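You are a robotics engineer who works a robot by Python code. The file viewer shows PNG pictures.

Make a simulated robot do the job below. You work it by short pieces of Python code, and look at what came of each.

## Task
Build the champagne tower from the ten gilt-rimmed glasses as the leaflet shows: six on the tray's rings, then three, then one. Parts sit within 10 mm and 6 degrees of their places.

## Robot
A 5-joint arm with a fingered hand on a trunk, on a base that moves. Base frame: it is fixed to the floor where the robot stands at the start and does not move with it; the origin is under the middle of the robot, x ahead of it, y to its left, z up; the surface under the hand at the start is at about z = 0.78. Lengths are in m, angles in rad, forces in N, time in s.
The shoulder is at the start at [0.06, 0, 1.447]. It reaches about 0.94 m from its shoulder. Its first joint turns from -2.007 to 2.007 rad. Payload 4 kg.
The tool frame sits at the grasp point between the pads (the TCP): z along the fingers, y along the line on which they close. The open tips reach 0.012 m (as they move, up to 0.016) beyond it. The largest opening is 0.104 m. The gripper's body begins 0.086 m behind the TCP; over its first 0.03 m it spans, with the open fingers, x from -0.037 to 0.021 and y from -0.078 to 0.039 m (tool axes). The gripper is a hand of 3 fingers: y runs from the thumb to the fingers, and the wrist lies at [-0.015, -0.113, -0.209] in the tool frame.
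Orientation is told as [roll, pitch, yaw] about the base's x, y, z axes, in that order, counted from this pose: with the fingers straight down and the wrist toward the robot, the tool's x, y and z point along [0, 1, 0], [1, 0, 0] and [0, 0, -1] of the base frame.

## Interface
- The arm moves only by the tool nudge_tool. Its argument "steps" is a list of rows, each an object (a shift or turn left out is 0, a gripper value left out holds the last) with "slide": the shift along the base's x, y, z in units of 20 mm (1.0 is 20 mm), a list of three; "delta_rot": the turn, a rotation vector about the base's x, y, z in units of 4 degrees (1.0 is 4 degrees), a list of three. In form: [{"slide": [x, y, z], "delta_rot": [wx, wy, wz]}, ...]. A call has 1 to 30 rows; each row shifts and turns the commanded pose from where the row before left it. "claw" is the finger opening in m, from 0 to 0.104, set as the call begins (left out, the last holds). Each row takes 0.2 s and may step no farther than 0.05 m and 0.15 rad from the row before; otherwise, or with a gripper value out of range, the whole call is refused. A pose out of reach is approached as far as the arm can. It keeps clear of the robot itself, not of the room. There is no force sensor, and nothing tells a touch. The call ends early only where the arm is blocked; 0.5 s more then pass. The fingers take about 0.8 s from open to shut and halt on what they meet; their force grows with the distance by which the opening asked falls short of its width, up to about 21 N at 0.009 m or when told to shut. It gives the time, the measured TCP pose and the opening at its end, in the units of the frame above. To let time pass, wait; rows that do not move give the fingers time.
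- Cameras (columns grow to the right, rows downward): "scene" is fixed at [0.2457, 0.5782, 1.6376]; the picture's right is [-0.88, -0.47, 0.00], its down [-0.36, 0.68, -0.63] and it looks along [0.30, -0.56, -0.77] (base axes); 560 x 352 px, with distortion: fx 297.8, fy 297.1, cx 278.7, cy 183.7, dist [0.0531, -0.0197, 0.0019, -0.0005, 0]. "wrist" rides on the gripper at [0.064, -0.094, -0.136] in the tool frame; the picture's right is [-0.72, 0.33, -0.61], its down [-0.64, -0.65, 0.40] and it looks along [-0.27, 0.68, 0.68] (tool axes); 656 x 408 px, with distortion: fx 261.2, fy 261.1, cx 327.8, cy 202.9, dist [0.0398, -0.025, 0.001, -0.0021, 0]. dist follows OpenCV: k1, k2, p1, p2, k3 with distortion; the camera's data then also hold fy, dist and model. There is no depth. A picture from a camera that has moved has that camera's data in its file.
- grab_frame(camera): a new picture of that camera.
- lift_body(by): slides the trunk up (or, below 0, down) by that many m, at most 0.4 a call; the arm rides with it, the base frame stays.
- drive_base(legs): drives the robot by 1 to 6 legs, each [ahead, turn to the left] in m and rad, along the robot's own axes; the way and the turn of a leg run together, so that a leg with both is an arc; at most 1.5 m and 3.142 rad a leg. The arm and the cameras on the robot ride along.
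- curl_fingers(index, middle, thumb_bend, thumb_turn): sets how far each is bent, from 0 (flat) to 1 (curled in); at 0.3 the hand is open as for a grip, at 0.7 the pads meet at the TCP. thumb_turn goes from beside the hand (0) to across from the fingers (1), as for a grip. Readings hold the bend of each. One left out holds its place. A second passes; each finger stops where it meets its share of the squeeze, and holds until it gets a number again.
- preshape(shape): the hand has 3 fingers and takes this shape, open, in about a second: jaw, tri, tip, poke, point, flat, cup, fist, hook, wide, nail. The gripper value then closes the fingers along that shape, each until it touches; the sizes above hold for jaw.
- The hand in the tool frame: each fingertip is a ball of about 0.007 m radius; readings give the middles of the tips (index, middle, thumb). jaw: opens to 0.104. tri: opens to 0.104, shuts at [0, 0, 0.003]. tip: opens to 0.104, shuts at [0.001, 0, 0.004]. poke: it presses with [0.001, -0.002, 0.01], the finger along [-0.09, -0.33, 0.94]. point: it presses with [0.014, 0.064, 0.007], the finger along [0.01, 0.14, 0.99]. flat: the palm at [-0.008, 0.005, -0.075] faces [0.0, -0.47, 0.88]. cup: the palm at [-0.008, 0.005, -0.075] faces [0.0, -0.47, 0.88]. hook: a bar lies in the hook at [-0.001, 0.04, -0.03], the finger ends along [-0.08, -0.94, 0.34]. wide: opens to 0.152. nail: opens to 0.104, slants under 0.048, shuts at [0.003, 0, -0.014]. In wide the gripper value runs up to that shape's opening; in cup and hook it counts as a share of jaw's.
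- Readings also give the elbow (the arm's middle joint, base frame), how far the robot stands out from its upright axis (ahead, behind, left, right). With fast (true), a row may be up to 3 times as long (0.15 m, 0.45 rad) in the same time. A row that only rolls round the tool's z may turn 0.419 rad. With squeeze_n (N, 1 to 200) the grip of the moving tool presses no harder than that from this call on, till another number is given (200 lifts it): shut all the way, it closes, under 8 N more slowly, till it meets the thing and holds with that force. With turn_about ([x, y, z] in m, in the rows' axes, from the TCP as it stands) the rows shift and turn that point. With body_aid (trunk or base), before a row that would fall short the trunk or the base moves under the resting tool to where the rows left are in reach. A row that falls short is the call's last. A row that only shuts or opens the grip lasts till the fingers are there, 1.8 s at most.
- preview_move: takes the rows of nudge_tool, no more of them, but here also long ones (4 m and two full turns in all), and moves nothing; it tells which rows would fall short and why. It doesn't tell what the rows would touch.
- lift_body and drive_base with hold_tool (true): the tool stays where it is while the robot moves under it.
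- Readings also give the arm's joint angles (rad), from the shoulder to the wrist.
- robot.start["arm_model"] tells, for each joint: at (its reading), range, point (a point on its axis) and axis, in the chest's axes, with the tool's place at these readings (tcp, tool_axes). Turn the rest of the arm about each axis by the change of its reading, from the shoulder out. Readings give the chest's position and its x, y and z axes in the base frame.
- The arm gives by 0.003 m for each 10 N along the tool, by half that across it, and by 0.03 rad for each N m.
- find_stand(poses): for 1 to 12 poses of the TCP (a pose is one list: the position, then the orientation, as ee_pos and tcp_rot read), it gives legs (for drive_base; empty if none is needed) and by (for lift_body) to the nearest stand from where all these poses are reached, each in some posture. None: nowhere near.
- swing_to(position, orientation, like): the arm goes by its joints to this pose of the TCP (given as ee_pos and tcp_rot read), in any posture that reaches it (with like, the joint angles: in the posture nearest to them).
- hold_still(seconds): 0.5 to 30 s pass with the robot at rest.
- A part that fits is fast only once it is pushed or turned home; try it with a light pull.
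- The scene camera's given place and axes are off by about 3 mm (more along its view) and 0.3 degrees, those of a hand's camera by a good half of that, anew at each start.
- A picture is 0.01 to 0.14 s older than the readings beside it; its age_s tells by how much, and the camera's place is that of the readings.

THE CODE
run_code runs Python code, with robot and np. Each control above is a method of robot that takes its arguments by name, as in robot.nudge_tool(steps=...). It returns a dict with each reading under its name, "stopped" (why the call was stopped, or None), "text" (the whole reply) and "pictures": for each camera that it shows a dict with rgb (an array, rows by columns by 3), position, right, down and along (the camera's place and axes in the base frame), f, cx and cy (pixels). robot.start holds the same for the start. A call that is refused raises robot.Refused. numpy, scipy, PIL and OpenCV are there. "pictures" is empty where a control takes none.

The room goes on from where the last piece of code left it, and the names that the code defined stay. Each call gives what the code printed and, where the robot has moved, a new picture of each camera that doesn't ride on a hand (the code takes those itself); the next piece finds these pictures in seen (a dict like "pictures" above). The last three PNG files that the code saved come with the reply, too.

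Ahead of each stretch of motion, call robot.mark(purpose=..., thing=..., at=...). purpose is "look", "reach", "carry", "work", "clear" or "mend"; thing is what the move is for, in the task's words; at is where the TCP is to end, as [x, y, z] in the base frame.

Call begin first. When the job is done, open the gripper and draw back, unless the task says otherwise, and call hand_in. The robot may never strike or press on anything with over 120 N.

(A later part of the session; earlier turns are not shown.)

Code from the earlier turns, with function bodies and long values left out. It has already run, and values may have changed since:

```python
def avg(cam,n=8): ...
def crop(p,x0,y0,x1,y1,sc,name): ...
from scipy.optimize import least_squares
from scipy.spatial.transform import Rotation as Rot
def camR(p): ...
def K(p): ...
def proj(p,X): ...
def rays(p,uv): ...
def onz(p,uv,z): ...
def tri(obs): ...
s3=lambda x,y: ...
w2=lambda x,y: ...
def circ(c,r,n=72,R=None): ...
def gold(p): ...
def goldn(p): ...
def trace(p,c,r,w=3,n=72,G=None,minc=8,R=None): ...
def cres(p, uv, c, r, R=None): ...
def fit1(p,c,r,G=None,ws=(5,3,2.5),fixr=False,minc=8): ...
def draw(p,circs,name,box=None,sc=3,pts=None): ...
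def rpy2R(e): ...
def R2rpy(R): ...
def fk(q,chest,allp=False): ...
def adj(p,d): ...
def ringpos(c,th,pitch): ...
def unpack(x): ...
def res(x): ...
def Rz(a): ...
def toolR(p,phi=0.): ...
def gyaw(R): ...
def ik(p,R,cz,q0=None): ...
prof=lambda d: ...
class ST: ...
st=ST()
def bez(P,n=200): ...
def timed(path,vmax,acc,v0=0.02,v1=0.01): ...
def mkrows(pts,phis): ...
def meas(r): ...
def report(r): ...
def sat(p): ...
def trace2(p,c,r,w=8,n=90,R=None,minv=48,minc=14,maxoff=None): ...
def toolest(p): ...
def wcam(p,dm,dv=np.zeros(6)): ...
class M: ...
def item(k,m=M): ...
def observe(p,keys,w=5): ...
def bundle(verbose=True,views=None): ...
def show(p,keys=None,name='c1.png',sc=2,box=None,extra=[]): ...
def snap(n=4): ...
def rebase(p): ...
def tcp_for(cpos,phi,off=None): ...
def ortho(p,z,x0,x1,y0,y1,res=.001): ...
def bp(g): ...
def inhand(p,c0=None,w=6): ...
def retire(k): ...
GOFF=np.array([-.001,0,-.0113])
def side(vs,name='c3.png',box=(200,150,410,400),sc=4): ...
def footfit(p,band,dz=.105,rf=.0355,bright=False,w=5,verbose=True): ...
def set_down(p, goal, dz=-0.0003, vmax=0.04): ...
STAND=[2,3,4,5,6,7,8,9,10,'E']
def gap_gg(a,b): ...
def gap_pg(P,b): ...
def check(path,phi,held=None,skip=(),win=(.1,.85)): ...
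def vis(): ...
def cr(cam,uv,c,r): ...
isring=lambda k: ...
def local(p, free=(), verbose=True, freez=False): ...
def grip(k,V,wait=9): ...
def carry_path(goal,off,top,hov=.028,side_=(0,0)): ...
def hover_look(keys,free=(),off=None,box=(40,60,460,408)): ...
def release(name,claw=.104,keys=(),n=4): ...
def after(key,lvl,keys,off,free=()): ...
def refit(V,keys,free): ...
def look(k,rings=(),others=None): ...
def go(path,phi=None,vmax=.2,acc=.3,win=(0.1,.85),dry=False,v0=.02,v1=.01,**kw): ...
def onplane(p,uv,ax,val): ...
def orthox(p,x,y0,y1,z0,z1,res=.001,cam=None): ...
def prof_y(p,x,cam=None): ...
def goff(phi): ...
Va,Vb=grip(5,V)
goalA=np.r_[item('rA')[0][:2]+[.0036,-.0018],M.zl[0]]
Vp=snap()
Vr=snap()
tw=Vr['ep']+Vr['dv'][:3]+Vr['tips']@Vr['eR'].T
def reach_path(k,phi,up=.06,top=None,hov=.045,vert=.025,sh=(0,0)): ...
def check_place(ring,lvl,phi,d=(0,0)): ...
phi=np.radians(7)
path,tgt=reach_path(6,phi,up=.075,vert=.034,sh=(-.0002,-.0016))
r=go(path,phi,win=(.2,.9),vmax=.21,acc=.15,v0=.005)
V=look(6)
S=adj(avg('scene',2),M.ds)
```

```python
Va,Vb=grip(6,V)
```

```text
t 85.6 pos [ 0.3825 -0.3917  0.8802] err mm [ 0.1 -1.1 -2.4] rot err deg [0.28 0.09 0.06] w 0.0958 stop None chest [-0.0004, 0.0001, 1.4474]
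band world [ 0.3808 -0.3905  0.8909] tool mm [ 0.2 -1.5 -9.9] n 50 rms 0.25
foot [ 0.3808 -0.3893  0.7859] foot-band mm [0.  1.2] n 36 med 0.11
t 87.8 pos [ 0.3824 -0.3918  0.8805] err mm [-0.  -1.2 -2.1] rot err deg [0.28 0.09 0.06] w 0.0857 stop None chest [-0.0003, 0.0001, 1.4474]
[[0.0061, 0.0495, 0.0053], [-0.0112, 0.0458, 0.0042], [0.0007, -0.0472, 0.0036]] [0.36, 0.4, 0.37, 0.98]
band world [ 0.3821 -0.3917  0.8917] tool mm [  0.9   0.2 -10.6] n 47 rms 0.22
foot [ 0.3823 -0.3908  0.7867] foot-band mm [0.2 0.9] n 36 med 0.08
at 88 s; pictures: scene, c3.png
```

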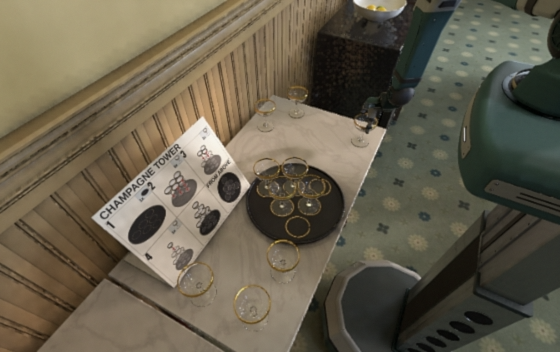

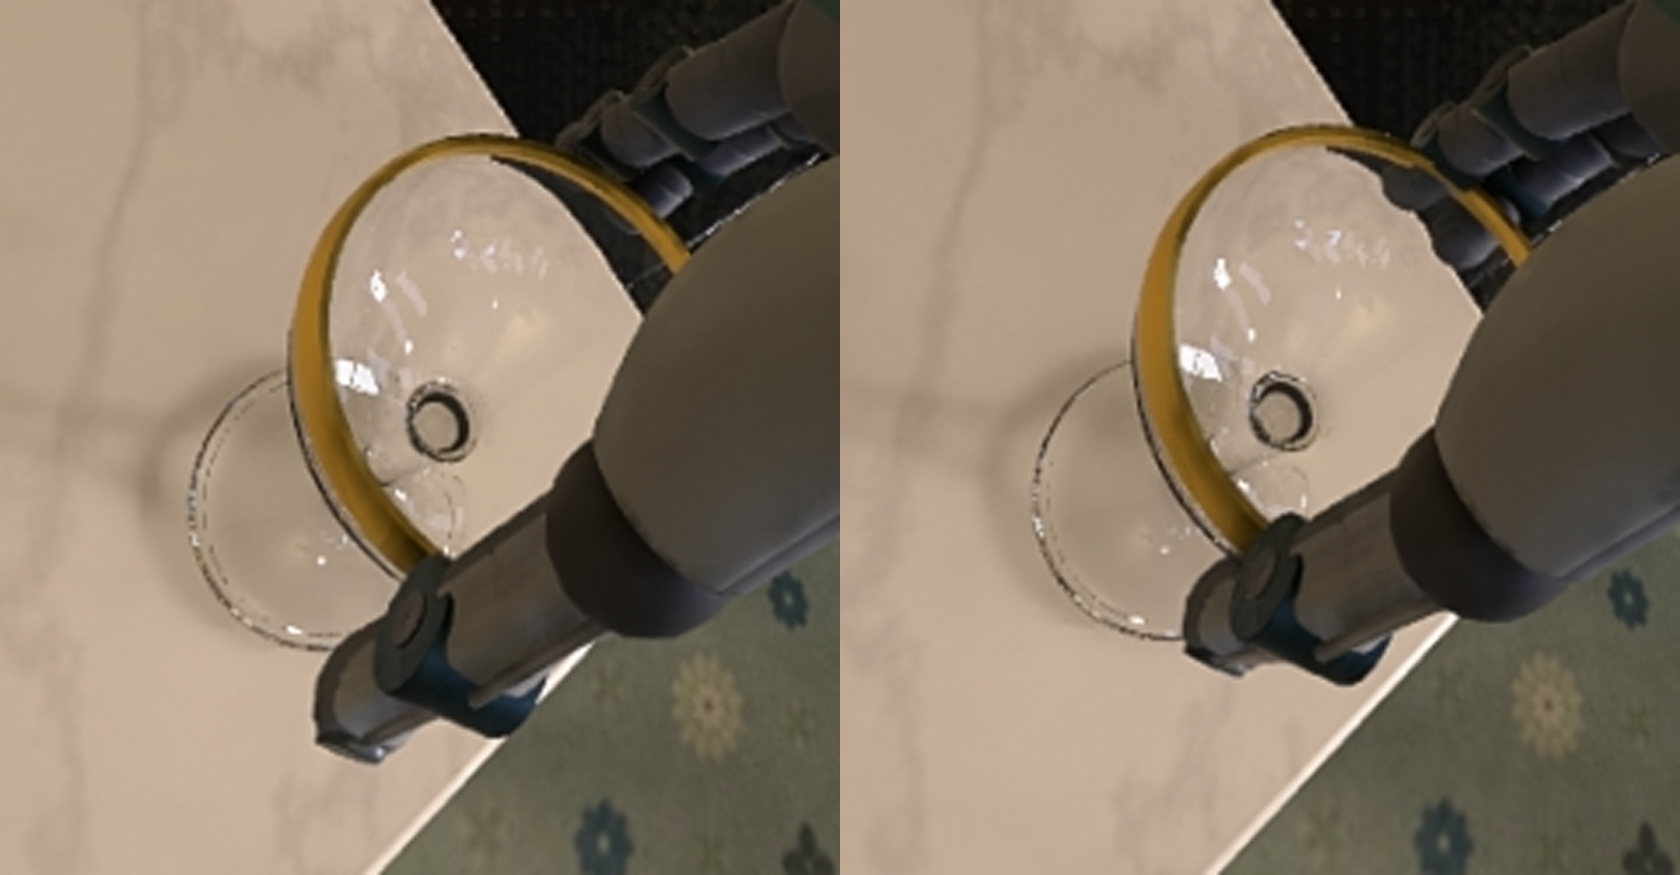

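```python
rebase(Va); st.p=st.p+[0,0,.001]
goalC=np.r_[item('rC')[0][:2]+[0,-.0005],M.zl[0]]
path=carry_path(goalC,Vb['heldoff'],.962,side_=(-.006,-.012)); check(path,st.phi,held=Vb['heldoff'])
robot.mark(purpose='carry',thing='fifth glass to the near right ring',at=tcp_for(goalC,st.phi,Vb['heldoff']).tolist())
r=go(path,vmax=.15,acc=.12,v0=.005); print(r['fingertips'])
V=hover_look(['rC','B','D','E','A'],free=[],off=Vb['heldoff'],box=(0,40,460,408))
print(V['held']-goalC)
```

```text
gaps mm {('hand', 'B'): (22.6, 1.0), ('glass', 'B'): (13.6, 1.0), ('hand', 'E'): (38.1, 1.0), ('glass', 'E'): (13.8, 1.0)}
t 92.1 pos [ 0.4331 -0.0861  0.9196] err mm [0.3 0.2 1.3] rot err deg [ 0.2   0.03 -0.18] w 0.0853 stop None chest [-0.0003, 0.0004, 1.4474]
[[0.007, 0.0514, 0.0047], [-0.011, 0.0455, 0.0028], [0.0, -0.0486, 0.0026]]
dv [-0.4 -0.5 -0.5  1.2 -2.3  0.6] {} {'rC': (39, 0.21), 'B': (80, 0.43), 'D': (71, 0.69), 'E': (84, 0.52), 'A': (86, 0.45)}
band world [ 0.4307 -0.0856  0.9302] tool mm [  1.5  -1.3 -11.4] n 45 rms 0.61
foot [ 0.4298 -0.0875  0.8252] foot-band mm [-0.9 -1.9] n 28 med 0.09
[-0.0021  0.0012  0.0292]
at 92 s; pictures: scene, c1.png
```

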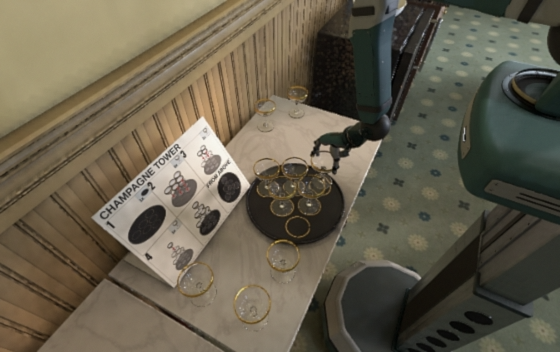

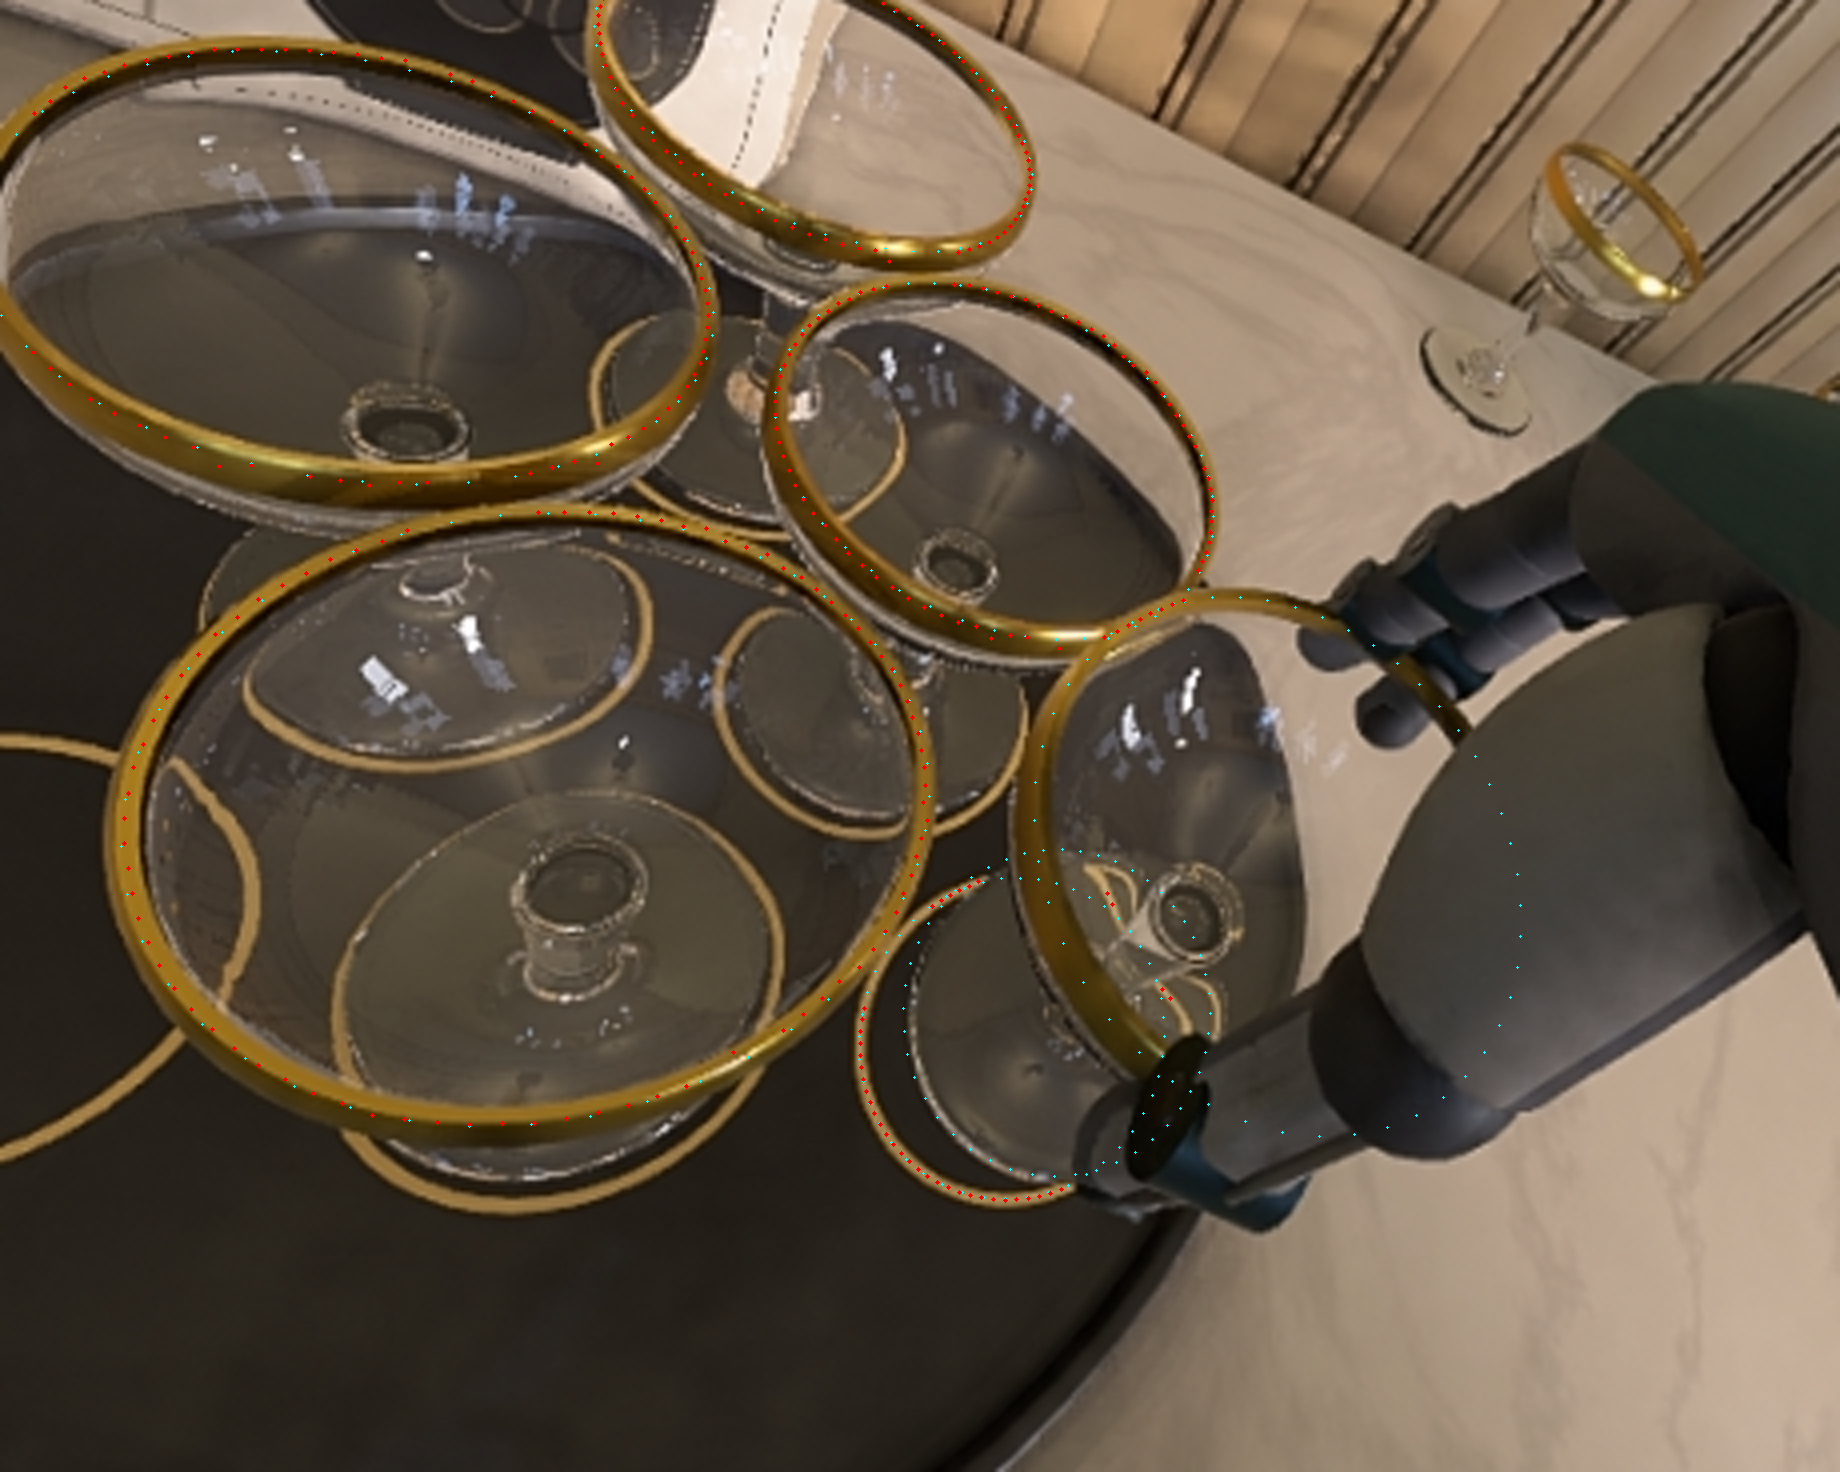

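```python
def offs(keys):
    print({k:np.round((np.array(M.G[k][:2])-PLACE(k)[:2])*1e3,1).tolist() for k in keys})
def PLACE(k):
    rp=ringpos(M.c,M.th,M.pitch); D_={'P':'ABD','Q':'BCE','R':'DEF','T':'BDE'}
    return rp[k] if k in rp else np.mean([rp[j] for j in D_[k]],0)
r=set_down(V,goalC+[.0004,.0016,0],dz=.0012); print(r['fingertips'])
release('fifth glass',claw=.104,n=1)
M.G['C']=[*goalC[:2],0]; STAND.append('C')
Vr=snap(); refit(Vr,['rC','rF','A','B','D','E','C'],['C'])
offs('ABCDE'); show(Vr,name='c1.png',sc=3,box=(0,0,460,408))
```

```text
shift mm [  2.5   0.4 -28. ]
t 93.7 pos [ 0.4362 -0.087   0.8907] err mm [ 1.9 -1.3 -0. ] rot err deg [ 0.14  0.06 -0.15] w 0.0859 stop None chest [-0.0002, 0.0003, 1.4474]
[[0.006, 0.0515, 0.0045], [-0.0114, 0.0436, 0.0041], [0.0, -0.0486, 0.0026]]
t 98.8 pos [ 0.436  -0.087   0.8906] err mm [ 1.7 -1.3 -0.1] rot err deg [ 0.2   0.03 -0.27] w 0.0958 stop None chest [-0.0003, 0.0003, 1.4474]
[[0.0058, 0.0584, 0.0026], [-0.0116, 0.0596, 0.0045], [-0.0002, -0.0608, 0.0018]] [0.31, 0.3, 0.34, 0.97]
dv [-0.4  0.1  0.2  1.8 -0.7  0.3] {'C': [0.4313, -0.0855]} {'rC': (46, 0.52), 'rF': (17, 3.32), 'A': (60, 0.78), 'B': (82, 0.51), 'D': (53, 0.71), 'E': (78, 0.48), 'C': (48, 0.19)}
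{'A': [3.1, -1.2], 'B': [2.3, -1.9], 'C': [-1.5, 0.8], 'D': [0.0, 1.6], 'E': [1.8, 1.0]}
at 99 s; pictures: scene, c1.png
```

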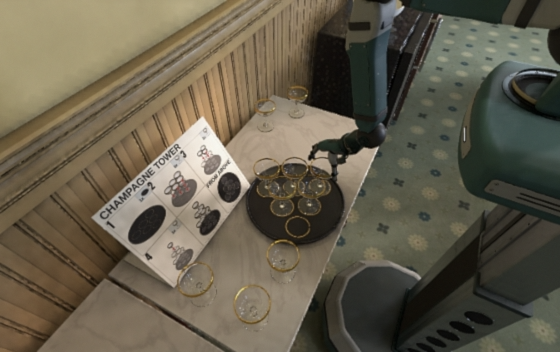

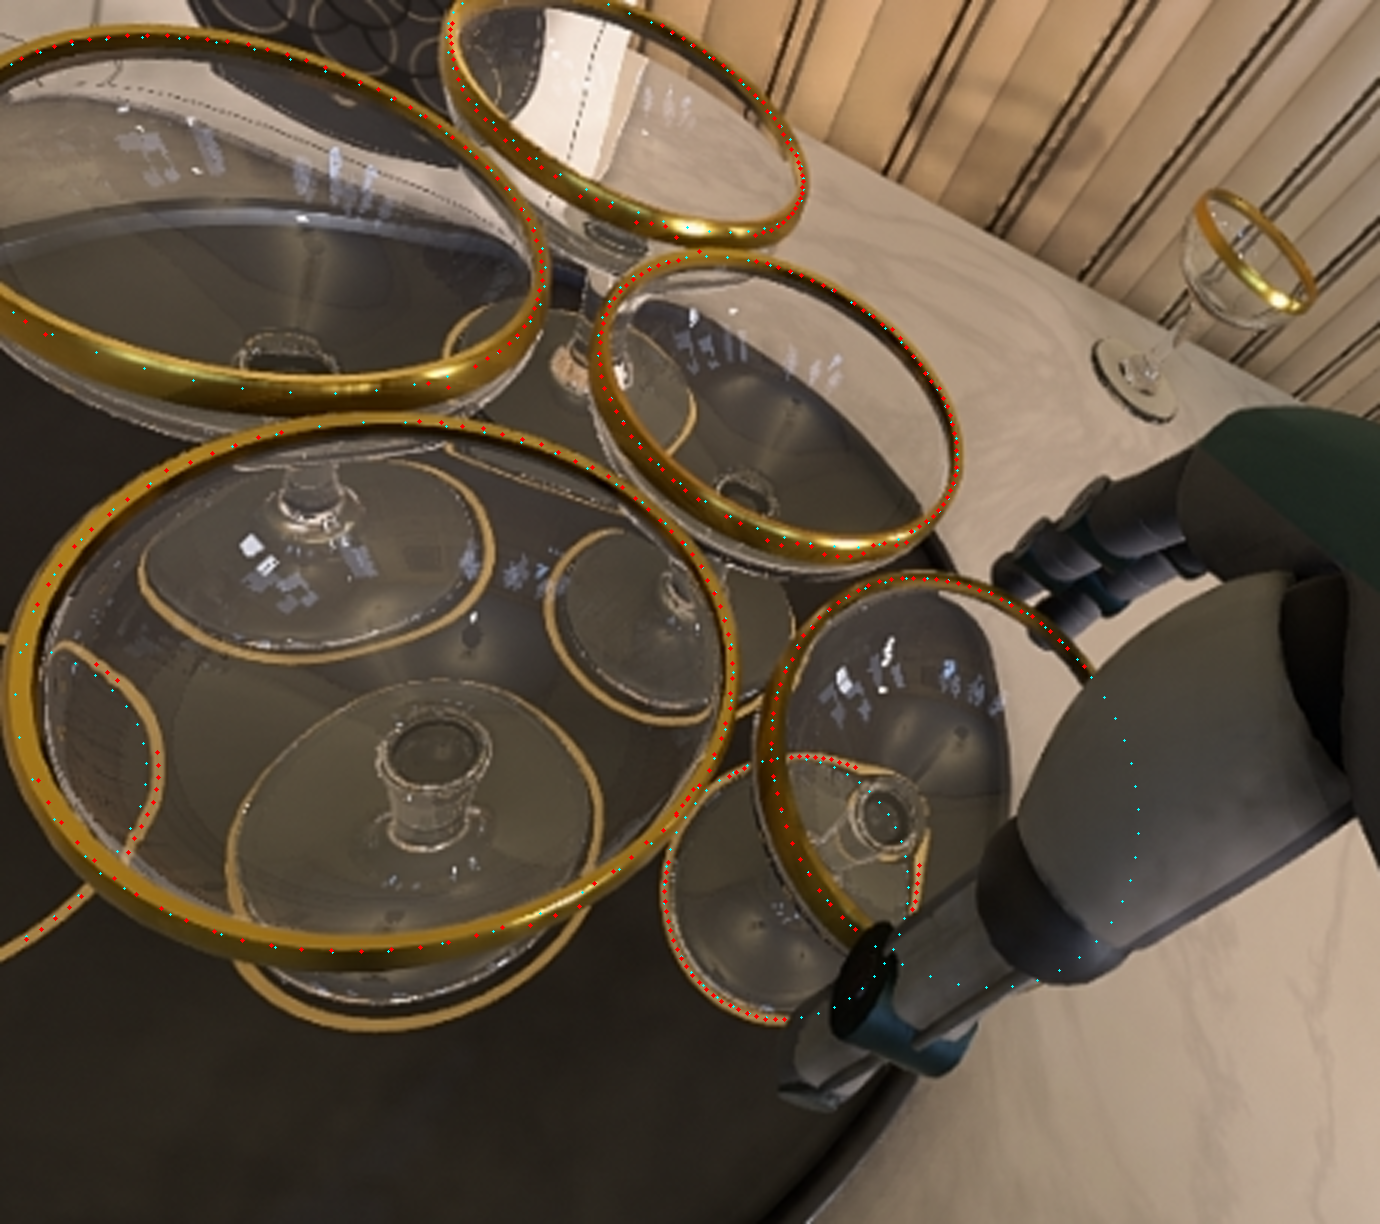

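```python
rebase(Vr)
phi=np.radians(-9)
path,tgt=reach_path(8,phi,up=.07,vert=.03); check(path,phi,win=(.2,.9))
robot.mark(purpose='reach',thing='sixth glass',at=tgt.tolist())
r=go(path,phi,win=(.15,.95),vmax=.2,acc=.2,v0=.012); print(r['fingertips'])
V=look(8)
S=adj(avg('scene',2),M.ds); draw(S,[item(k) for k in STAND],'c2.png',(220,110,360,250),8)
```

```text
gaps mm {('hand', 'E'): (33.4, 0.0), ('hand', 'B'): (18.0, 0.01), ('hand', 'C'): (2.7, 0.0), ('hand', 8): (24.9, 1.0)}
t 103.0 pos [0.4061 0.2593 0.9278] err mm [0.5 1.4 0.6] rot err deg [-0.21  0.28  0.08] w 0.0958 stop None chest [-0.0003, 0.0006, 1.4474]
[[0.0058, 0.0584, 0.0026], [-0.0116, 0.0596, 0.0045], [-0.0002, -0.0608, 0.0018]]
dv [-0.2 -0.5 -0.4 -0.7  0.5  0.2] {8: [0.4056, 0.2566]} {8: (67, 0.2), 9: (60, 0.31), 10: (89, 0.24)}
glass 8 [0.4056 0.2566 0.8922] in tool mm [ 4.1 -1.6 34.8]
scene std 0.40097487148268396
at 104 s; pictures: scene, c1.png, c2.png
```

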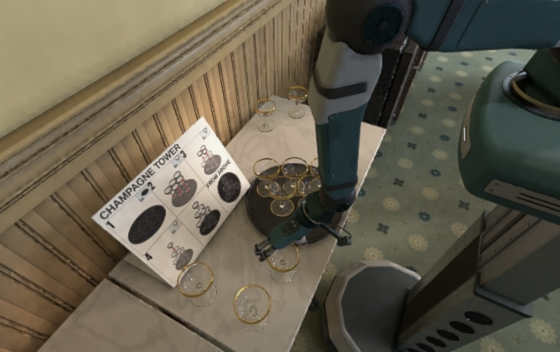

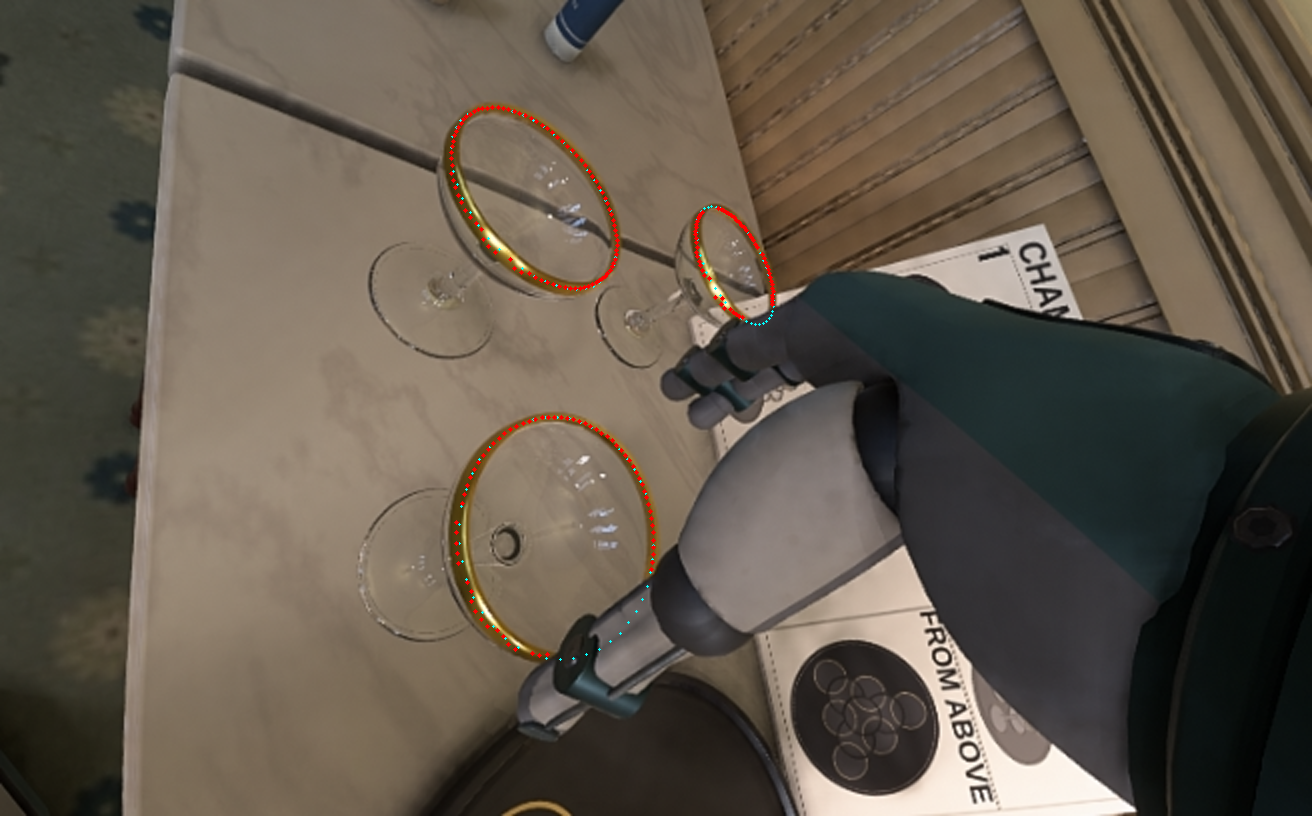

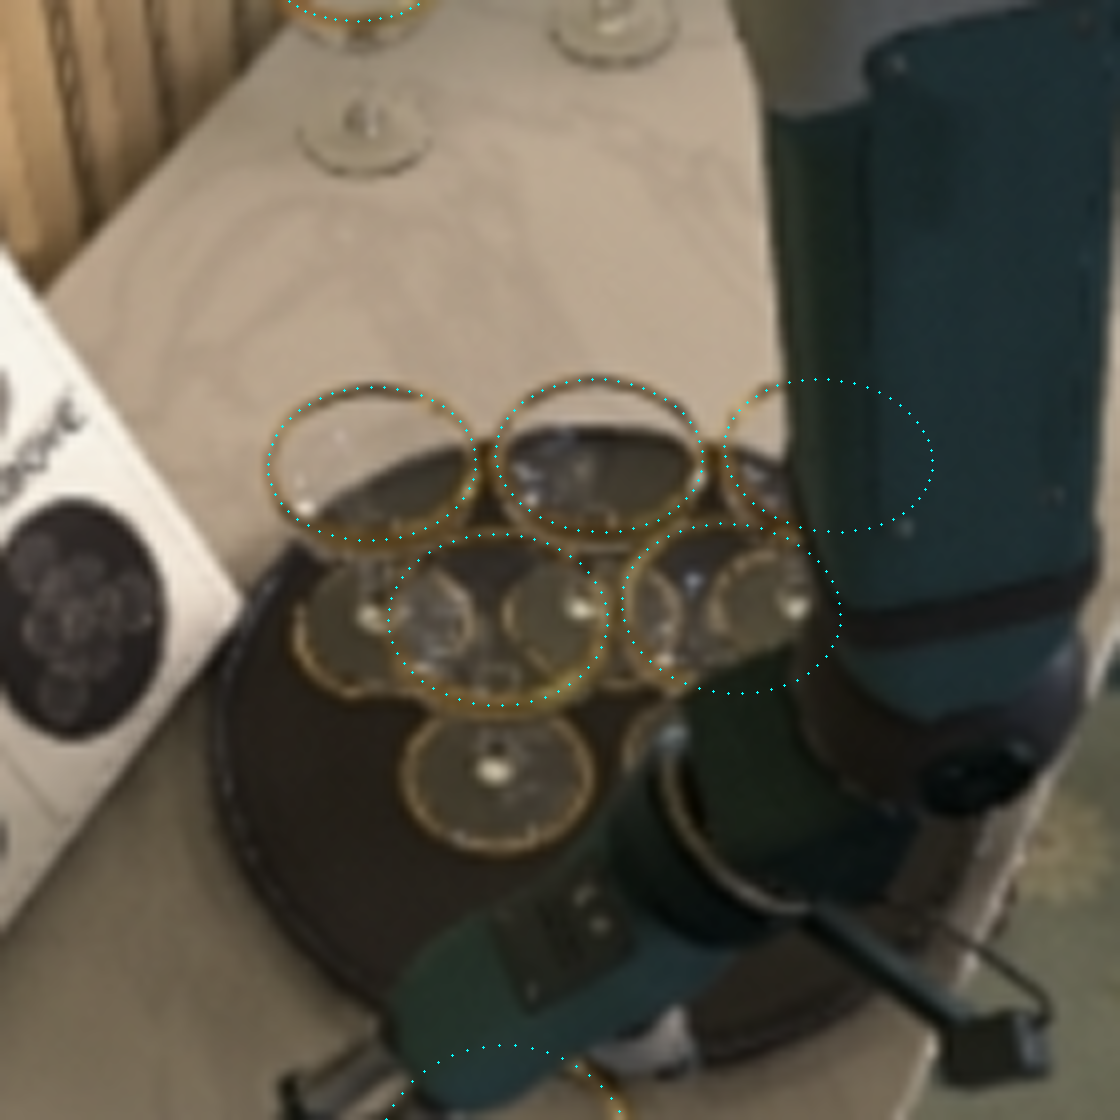

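```python
Va,Vb=grip(8,V)
```

```text
t 107.4 pos [0.4057 0.258  0.881 ] err mm [-0.3 -0.2 -1.2] rot err deg [-0.21  0.28  0.07] w 0.0958 stop None chest [-0.0003, 0.0006, 1.4474]
band world [0.4016 0.2543 0.8974] tool mm [ -1.9  -5.3 -14.9] n 44 rms 0.51
foot [0.4031 0.2563 0.7924] foot-band mm [1.5 2. ] n 48 med 0.47
t 110.2 pos [0.4059 0.2583 0.8808] err mm [-0.1  0.1 -1.4] rot err deg [-0.17  0.16  0.07] w 0.0864 stop None chest [-0.0003, 0.0006, 1.4474]
[[0.0065, 0.0469, 0.0044], [-0.0112, 0.0464, 0.0036], [-0.0001, -0.0478, 0.0035]] [0.39, 0.39, 0.36, 0.98]
band world [0.4058 0.2565 0.8934] tool mm [ -2.8  -0.8 -10.7] n 52 rms 0.86
foot [0.4044 0.256  0.7884] foot-band mm [-1.4 -0.6] n 54 med 0.09
at 110 s; pictures: scene, c3.png
```

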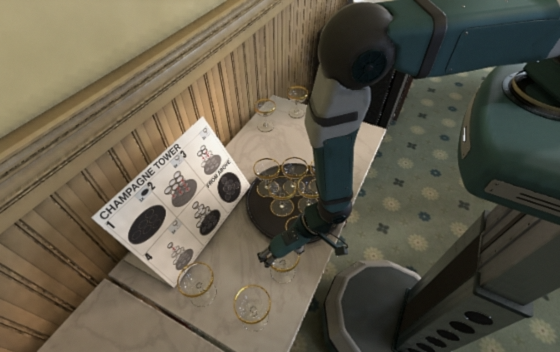

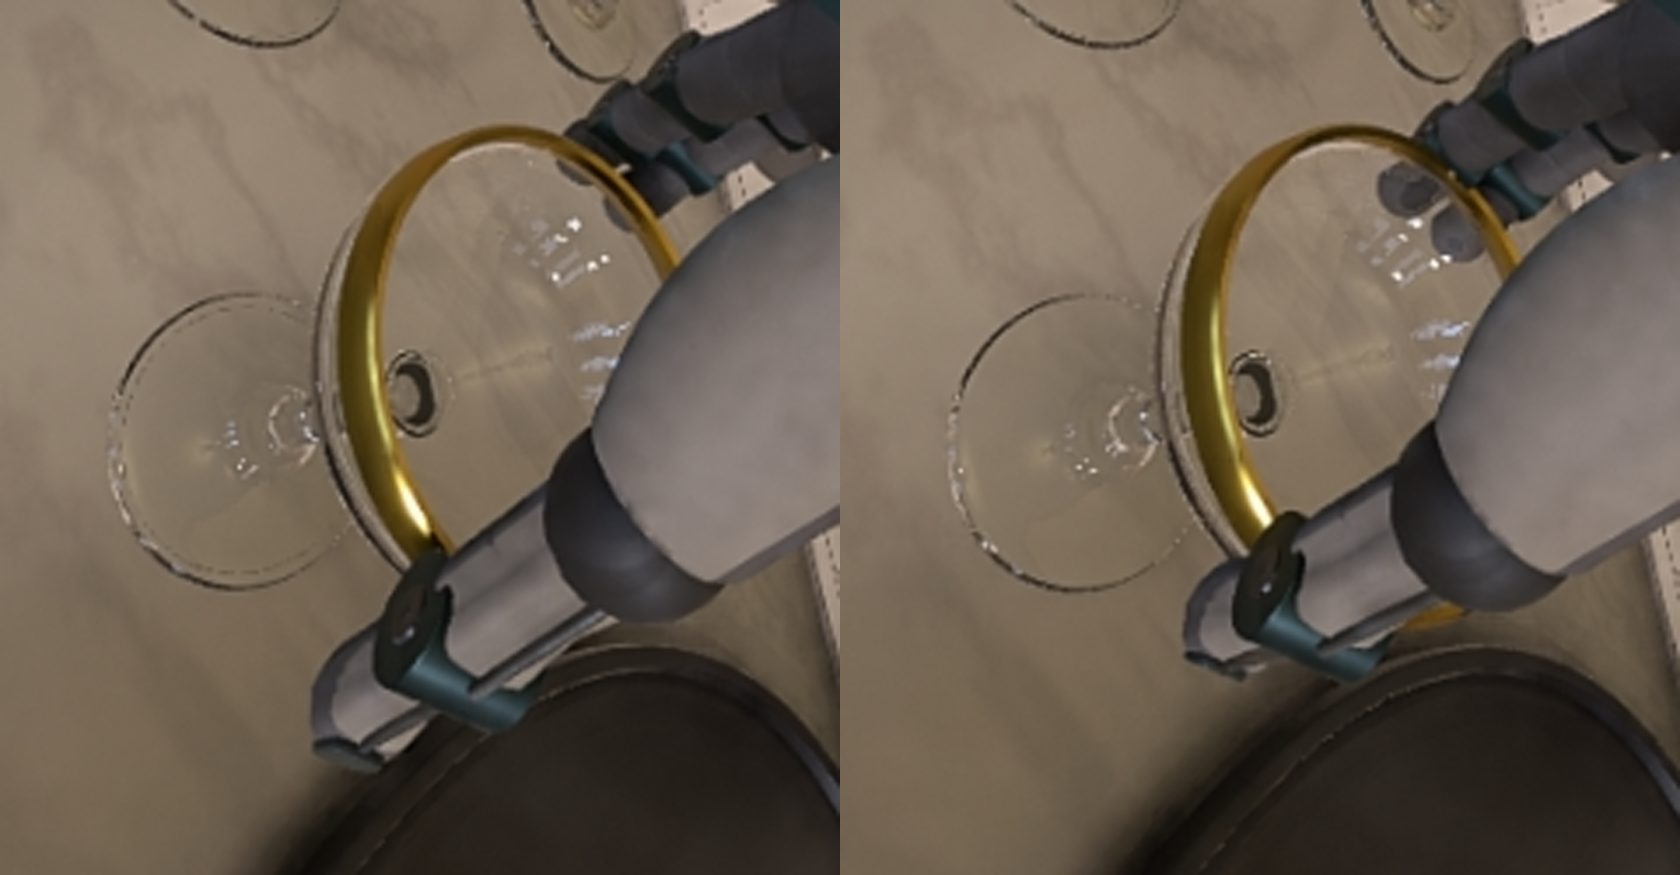

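```python
def inhand(p,c0=None,w=5,sz=.0006):
    cam=wcam(p,M.dm,p['dv']); R=Rot.from_rotvec(p['dv'][3:]).as_matrix()@p['eR']; t=p['ep']+p['dv'][:3]
    c=t+R@(GOFF if c0 is None else c0); z0=c[2]
    for ww in (w+2,w,4):
        uv=trace2(cam,c,M.rg,w=ww,minv=48,minc=10)
        def f(x):
            d=cres(cam,uv,x,M.rg)/.7; return np.r_[np.sign(d)*np.sqrt(np.log1p(d*d))/1.5,(x[2]-z0)/sz]
        o=least_squares(f,c,x_scale=.001); c=o.x
    print('band world',c,'tool mm',np.round((c-t)@R*1e3,1),'n',len(uv),'med',round(float(np.median(np.abs(cres(cam,uv,c,M.rg)))),2))
    p['held']=c; p['heldoff']=(c-t)@R; p['helduv']=uv
    return c
inhand(Va,goff(st.phi)); inhand(Vb,goff(st.phi))
rebase(Va)
goalF=np.r_[item('rF')[0][:2]+[-.0003,.0015],M.zl[0]]
path=carry_path(goalF,Vb['heldoff'],.958,side_=(-.006,.012)); check(path,st.phi,held=Vb['heldoff'])
robot.mark(purpose='carry',thing='sixth glass to the near left ring',at=tcp_for(goalF,st.phi,Vb['heldoff']).tolist())
r=go(path,vmax=.14,acc=.12,v0=.005); print(r['fingertips'])
V=hover_look(['rF','B','D','E','C'],free=[],off=Vb['heldoff'],box=(100,100,560,408))
print(V['held']-goalF)
```

```text
band world [0.4057 0.2565 0.8928] tool mm [ -2.7  -0.9 -10.2] n 48 med 0.38
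band world [0.4062 0.2567 0.8929] tool mm [ -3.   -0.5 -10.2] n 52 med 0.26
gaps mm {('hand', 'D'): (20.1, 1.0), ('glass', 'D'): (12.7, 1.0), ('hand', 'E'): (38.9, 1.0), ('glass', 'E'): (13.0, 1.0)}
t 113.5 pos [0.432  0.1039 0.9179] err mm [ 1.4 -0.2 -0.5] rot err deg [-0.12  0.26 -0.  ] w 0.0863 stop None chest [-0.0003, 0.0006, 1.4474]
[[0.0065, 0.0469, 0.0044], [-0.0112, 0.0464, 0.0036], [-0.0001, -0.0478, 0.0035]]
dv [-0.   0.9 -0.3  0.7  0.1  0.1] {} {'rF': (45, 0.04), 'B': (59, 0.29), 'E': (33, 1.05)}
band world [0.4315 0.1035 0.9288] tool mm [ -3.2  -0.4 -10.4] n 52 med 0.18
foot [0.429  0.1044 0.8238] foot-band mm [-2.5  0.9] n 48 med 0.28
[0.0007 0.0008 0.0278]
at 113 s; pictures: scene, c1.png
```

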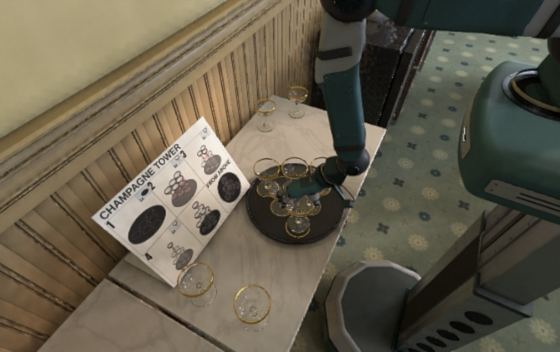

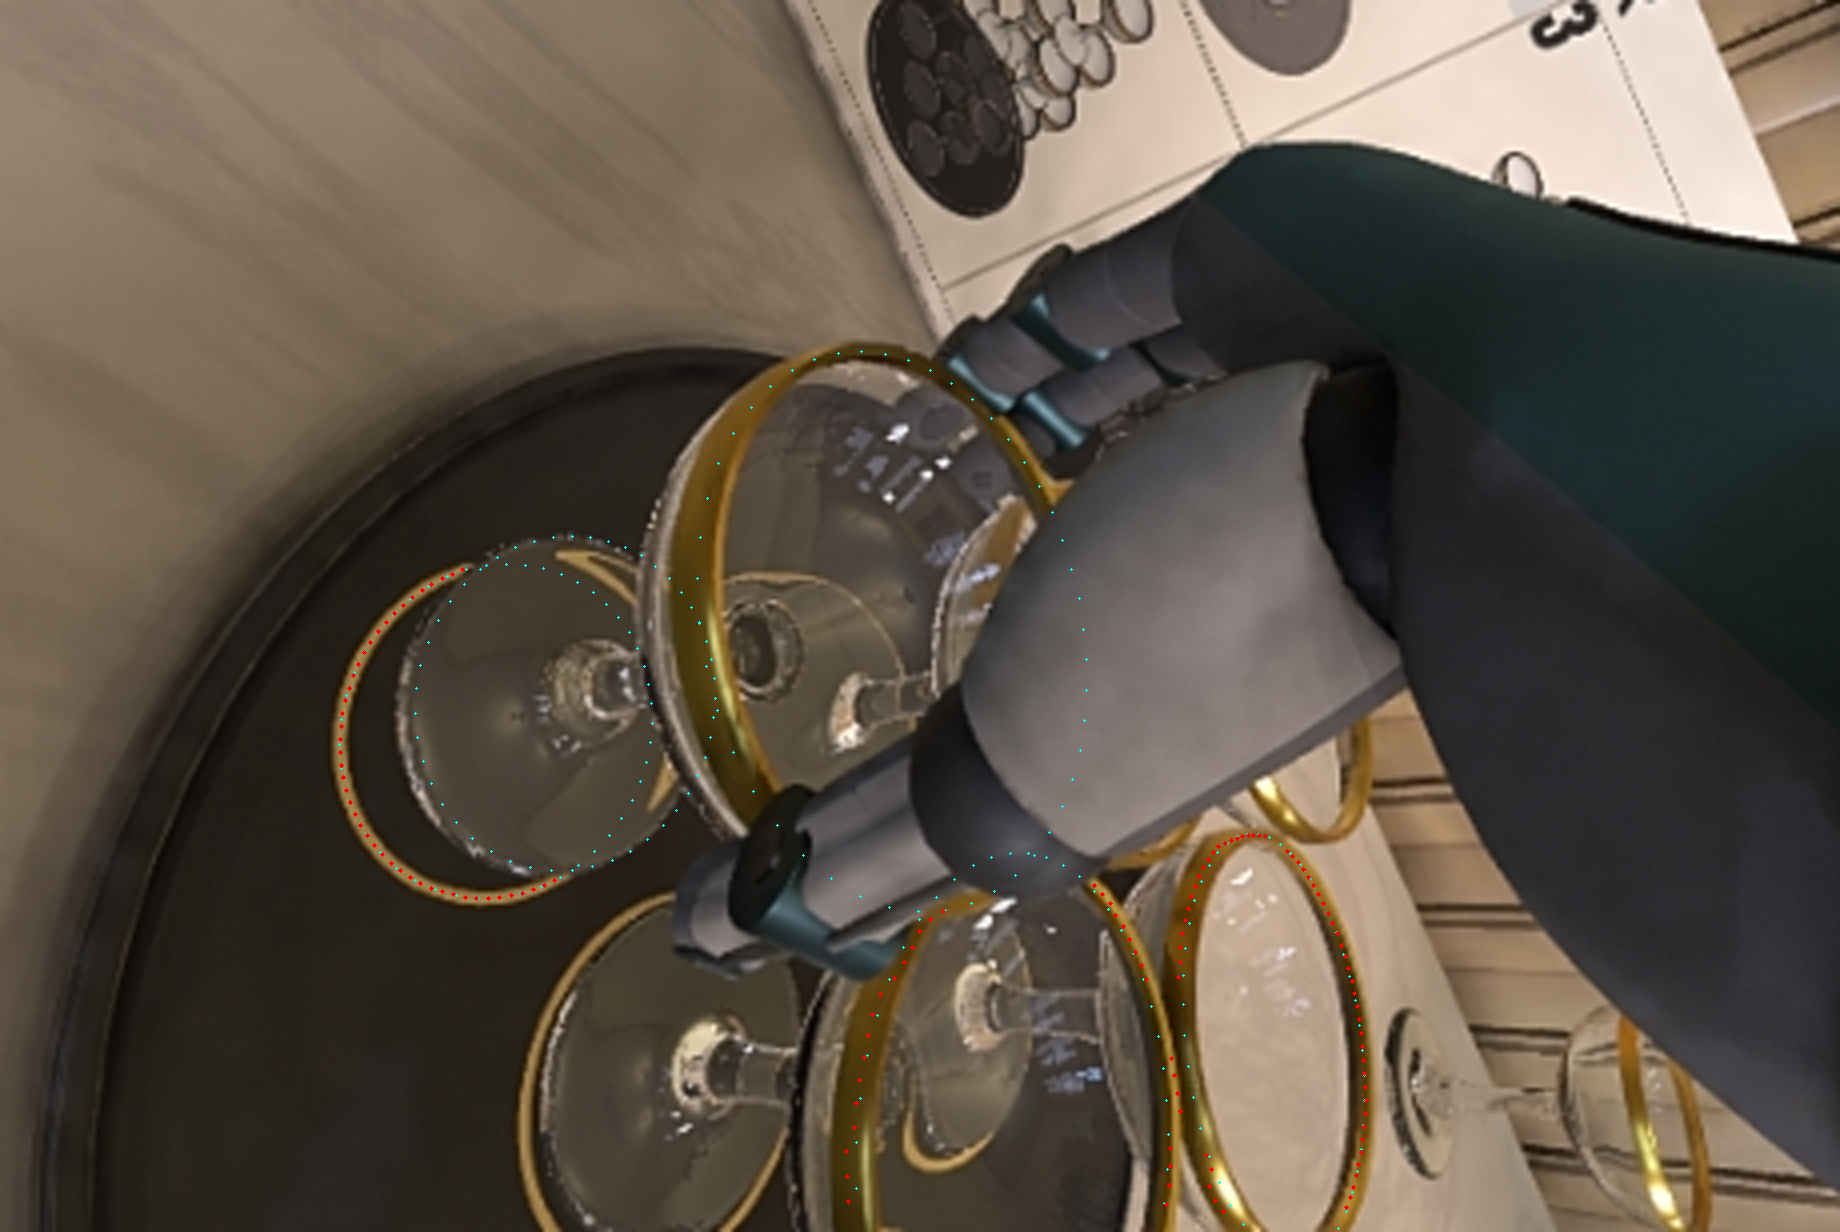

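```python
r=set_down(V,goalF+[.0005,.0002,0],dz=.0013); print(r['fingertips'])
release('sixth glass',claw=.102,n=1)
M.G['F']=[*goalF[:2],0]; STAND.append('F')
Vr=snap(); refit(Vr,['rF','B','E','F'],['F'])
offs('ABCDEF'); show(Vr,name='c1.png',sc=3,box=(100,100,560,408))
tw=Vr['ep']+Vr['dv'][:3]+Vr['tips']@Vr['eR'].T
for k in 'FDE': print(k,np.round(np.linalg.norm(tw[:,:2]-M.G[k][:2],axis=1)*1e3,1))
for cz in (1.29,1.28,1.26):
    print('chest',cz)
    for nm,p,f in [(3,tcp_for(item(3)[0],0,goff(0)),0),(4,tcp_for(item(4)[0],.2,goff(.2)),.2),('Q',[.459,-.039,1.003],.2),('Qup',[.459,-.039,1.06],.2),('R',[.459,.055,1.003],-.2),('Rup',[.45,.12,1.05],-.2),('T',[.486,.008,1.116],0),('Tup',[.45,.15,1.16],0),(10,[.414,.403,.882],0),('10up',[.414,.403,1.1],0),('end',[.45,-.1,1.22],0)]:
        q,e=ik(np.array(p),toolR(p,f),cz); print('  ',nm,q,round(e,4), fk(q,np.array([0,0,cz]),True)[2][2])
for z in (1.05,1.08,1.1,1.12):
    p=tcp_for(item(3)[0],0,goff(0)); p[2]=z; print(z,ik(p,toolR(p),1.4474))
```

```text
shift mm [ -0.2  -0.6 -26.5]
t 114.9 pos [0.4315 0.1028 0.8921] err mm [ 0.7 -1.7  0.6] rot err deg [-0.12  0.26 -0.04] w 0.0857 stop None chest [-0.0002, 0.0005, 1.4474]
[[0.0065, 0.0469, 0.0044], [-0.0112, 0.0464, 0.0036], [-0.0002, -0.0485, 0.0039]]
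t 115.9 pos [0.4317 0.1031 0.8923] err mm [ 0.9 -1.4  0.8] rot err deg [-0.12  0.26 -0.04] w 0.101 stop None chest [-0.0002, 0.0005, 1.4474]
[[0.0058, 0.0568, 0.0031], [-0.0111, 0.0589, 0.004], [0.0003, -0.0603, 0.0007]] [0.31, 0.3, 0.32, 0.97]
dv [ 0.5 -0.2 -0.5  1.4  0.7  0.1] {'F': [0.4291, 0.1024]} {'rF': (66, 0.16), 'B': (56, 0.48), 'E': (40, 0.99), 'F': (51, 0.36)}
{'A': [3.1, -1.2], 'B': [2.3, -1.9], 'C': [-1.5, 0.8], 'D': [0.0, 1.6], 'E': [1.8, 1.0], 'F': [-2.0, 1.2]}
F [60.  63.  57.3]
D [ 83.5  66.9 136.4]
E [133.5 124.3  88.2]
chest 1.29
   3 [0.4053 1.594  0.5259 0.3759 0.0001] 0.0 [ 0.3709 -0.1334  1.2448]
   4 [0.633  1.5497 0.6394 0.2807 0.325 ] 0.0 [ 0.3341 -0.2012  1.2599]
   Q [ 0.1611  0.5672  2.5043 -0.6017  0.3249] 0.0 [ 0.2711 -0.0343  1.5562]
   Qup [ 0.1611  0.3493  2.5401 -0.4196  0.3249] 0.0 [ 0.2093 -0.0243  1.5961]
   R [-0.1296  0.5522  2.4786 -0.5611 -0.3248] 0.0 [0.2681 0.0271 1.5594]
   Rup [-0.2912  0.3856  2.4903 -0.4062 -0.3248] 0.0 [0.2155 0.0466 1.5904]
   T [ 0.0165  0.2015  2.4232 -0.129   0.0001] 0.0 [ 0.1646 -0.0017  1.6151]
   Tup [-0.3312  0.0588  2.4235  0.0135  0.0001] 0.0 [0.1142 0.0186 1.6266]
   10 [-0.822   1.0387  1.8904 -0.4334  0.0001] 0.0 [0.272  0.2281 1.43  ]
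   10up [-0.822   0.4673  2.0545 -0.026   0.0001] 0.0 [0.1868 0.1364 1.5762]
   end [ 0.2883 -0.1242  2.4029  0.217   0.0001] 0.0 [0.0553 0.0014 1.6314]
chest 1.28
   3 [0.4053 1.5553 0.5742 0.3663 0.0001] 0.0 [ 0.3723 -0.134   1.2479]
   4 [0.633  1.516  0.6777 0.276  0.325 ] 0.0 [ 0.3348 -0.2017  1.2613]
   Q [ 0.1611  0.5288  2.5131 -0.5721  0.3249] 0.0 [ 0.2609 -0.0327  1.5542]
   Qup [ 0.1611  0.3118  2.5427 -0.3847  0.3249] 0.0 [ 0.1979 -0.0224  1.5916]
   R [-0.1296  0.515   2.4866 -0.5318 -0.3248] 0.0 [0.258  0.0258 1.557 ]
   Rup [-0.2912  0.35    2.4933 -0.3735 -0.3248] 0.0 [0.2051 0.0435 1.586 ]
   T [ 0.0165  0.1723  2.4191 -0.0957  0.0001] 0.0 [ 0.155  -0.0016  1.608 ]
   Tup [-0.3312  0.033   2.4149  0.0479  0.0001] 0.0 [0.106  0.0158 1.618 ]
   10 [-0.822   1.0108  1.9065 -0.4215  0.0001] 0.0 [0.2693 0.2251 1.4286]
   10up [-0.822   0.4448  2.0524 -0.0015  0.0001] 0.0 [0.1824 0.1317 1.5703]
   end [ 0.2883 -0.1439  2.3885  0.2512  0.0001] 0.0 [0.0489 0.0033 1.6213]
chest 1.26
   3 [0.4053 1.4883 0.65   0.3574 0.0001] 0.0 [ 0.3736 -0.1346  1.2507]
   4 [0.633  1.4548 0.7419 0.2731 0.325 ] 0.0 [ 0.3352 -0.202   1.2622]
   Q [ 0.1611  0.452   2.5275 -0.5098  0.3249] 0.0 [ 0.2395 -0.0292  1.549 ]
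   Qup [ 0.1611  0.2384  2.5445 -0.3131  0.3249] 0.0 [ 0.175  -0.0187  1.581 ]
   R [-0.1296  0.4408  2.4994 -0.4704 -0.3248] 0.0 [0.2371 0.0231 1.551 ]
   Rup [-0.2912  0.28    2.4959 -0.3062 -0.3248] 0.0 [0.1843 0.0372 1.5759]
   T [ 0.0165  0.1164  2.408  -0.0286  0.0001] 0.0 [ 0.1366 -0.0013  1.5928]
   Tup [-0.3312 -0.0154  2.3949  0.1163  0.0001] 0.0 [0.0904 0.0105 1.6   ]
   10 [-0.822   0.9551  1.9361 -0.3954  0.0001] 0.0 [0.2633 0.2187 1.4255]
   10up [-0.822   0.4014  2.0458  0.0486  0.0001] 0.0 [0.1737 0.1224 1.5578]
   end [ 0.2883 -0.1798  2.3571  0.3185  0.0001] 0.0 [0.0371 0.0068 1.6006]
1.05 (array([0.4053, 1.5546, 0.5751, 0.3661, 0.0001]), np.float64(1.2413381688743979e-05))
1.08 (array([0.4053, 1.4577, 0.6814, 0.3566, 0.0001]), np.float64(1.2413379265632998e-05))
1.1 (array([0.4053, 1.4025, 0.733 , 0.3603, 0.0001]), np.float64(1.2413494893071428e-05))
1.12 (array([0.4053, 1.3523, 0.774 , 0.3694, 0.0001]), np.float64(1.2413389145584398e-05))
at 116 s; pictures: scene, c1.png
```

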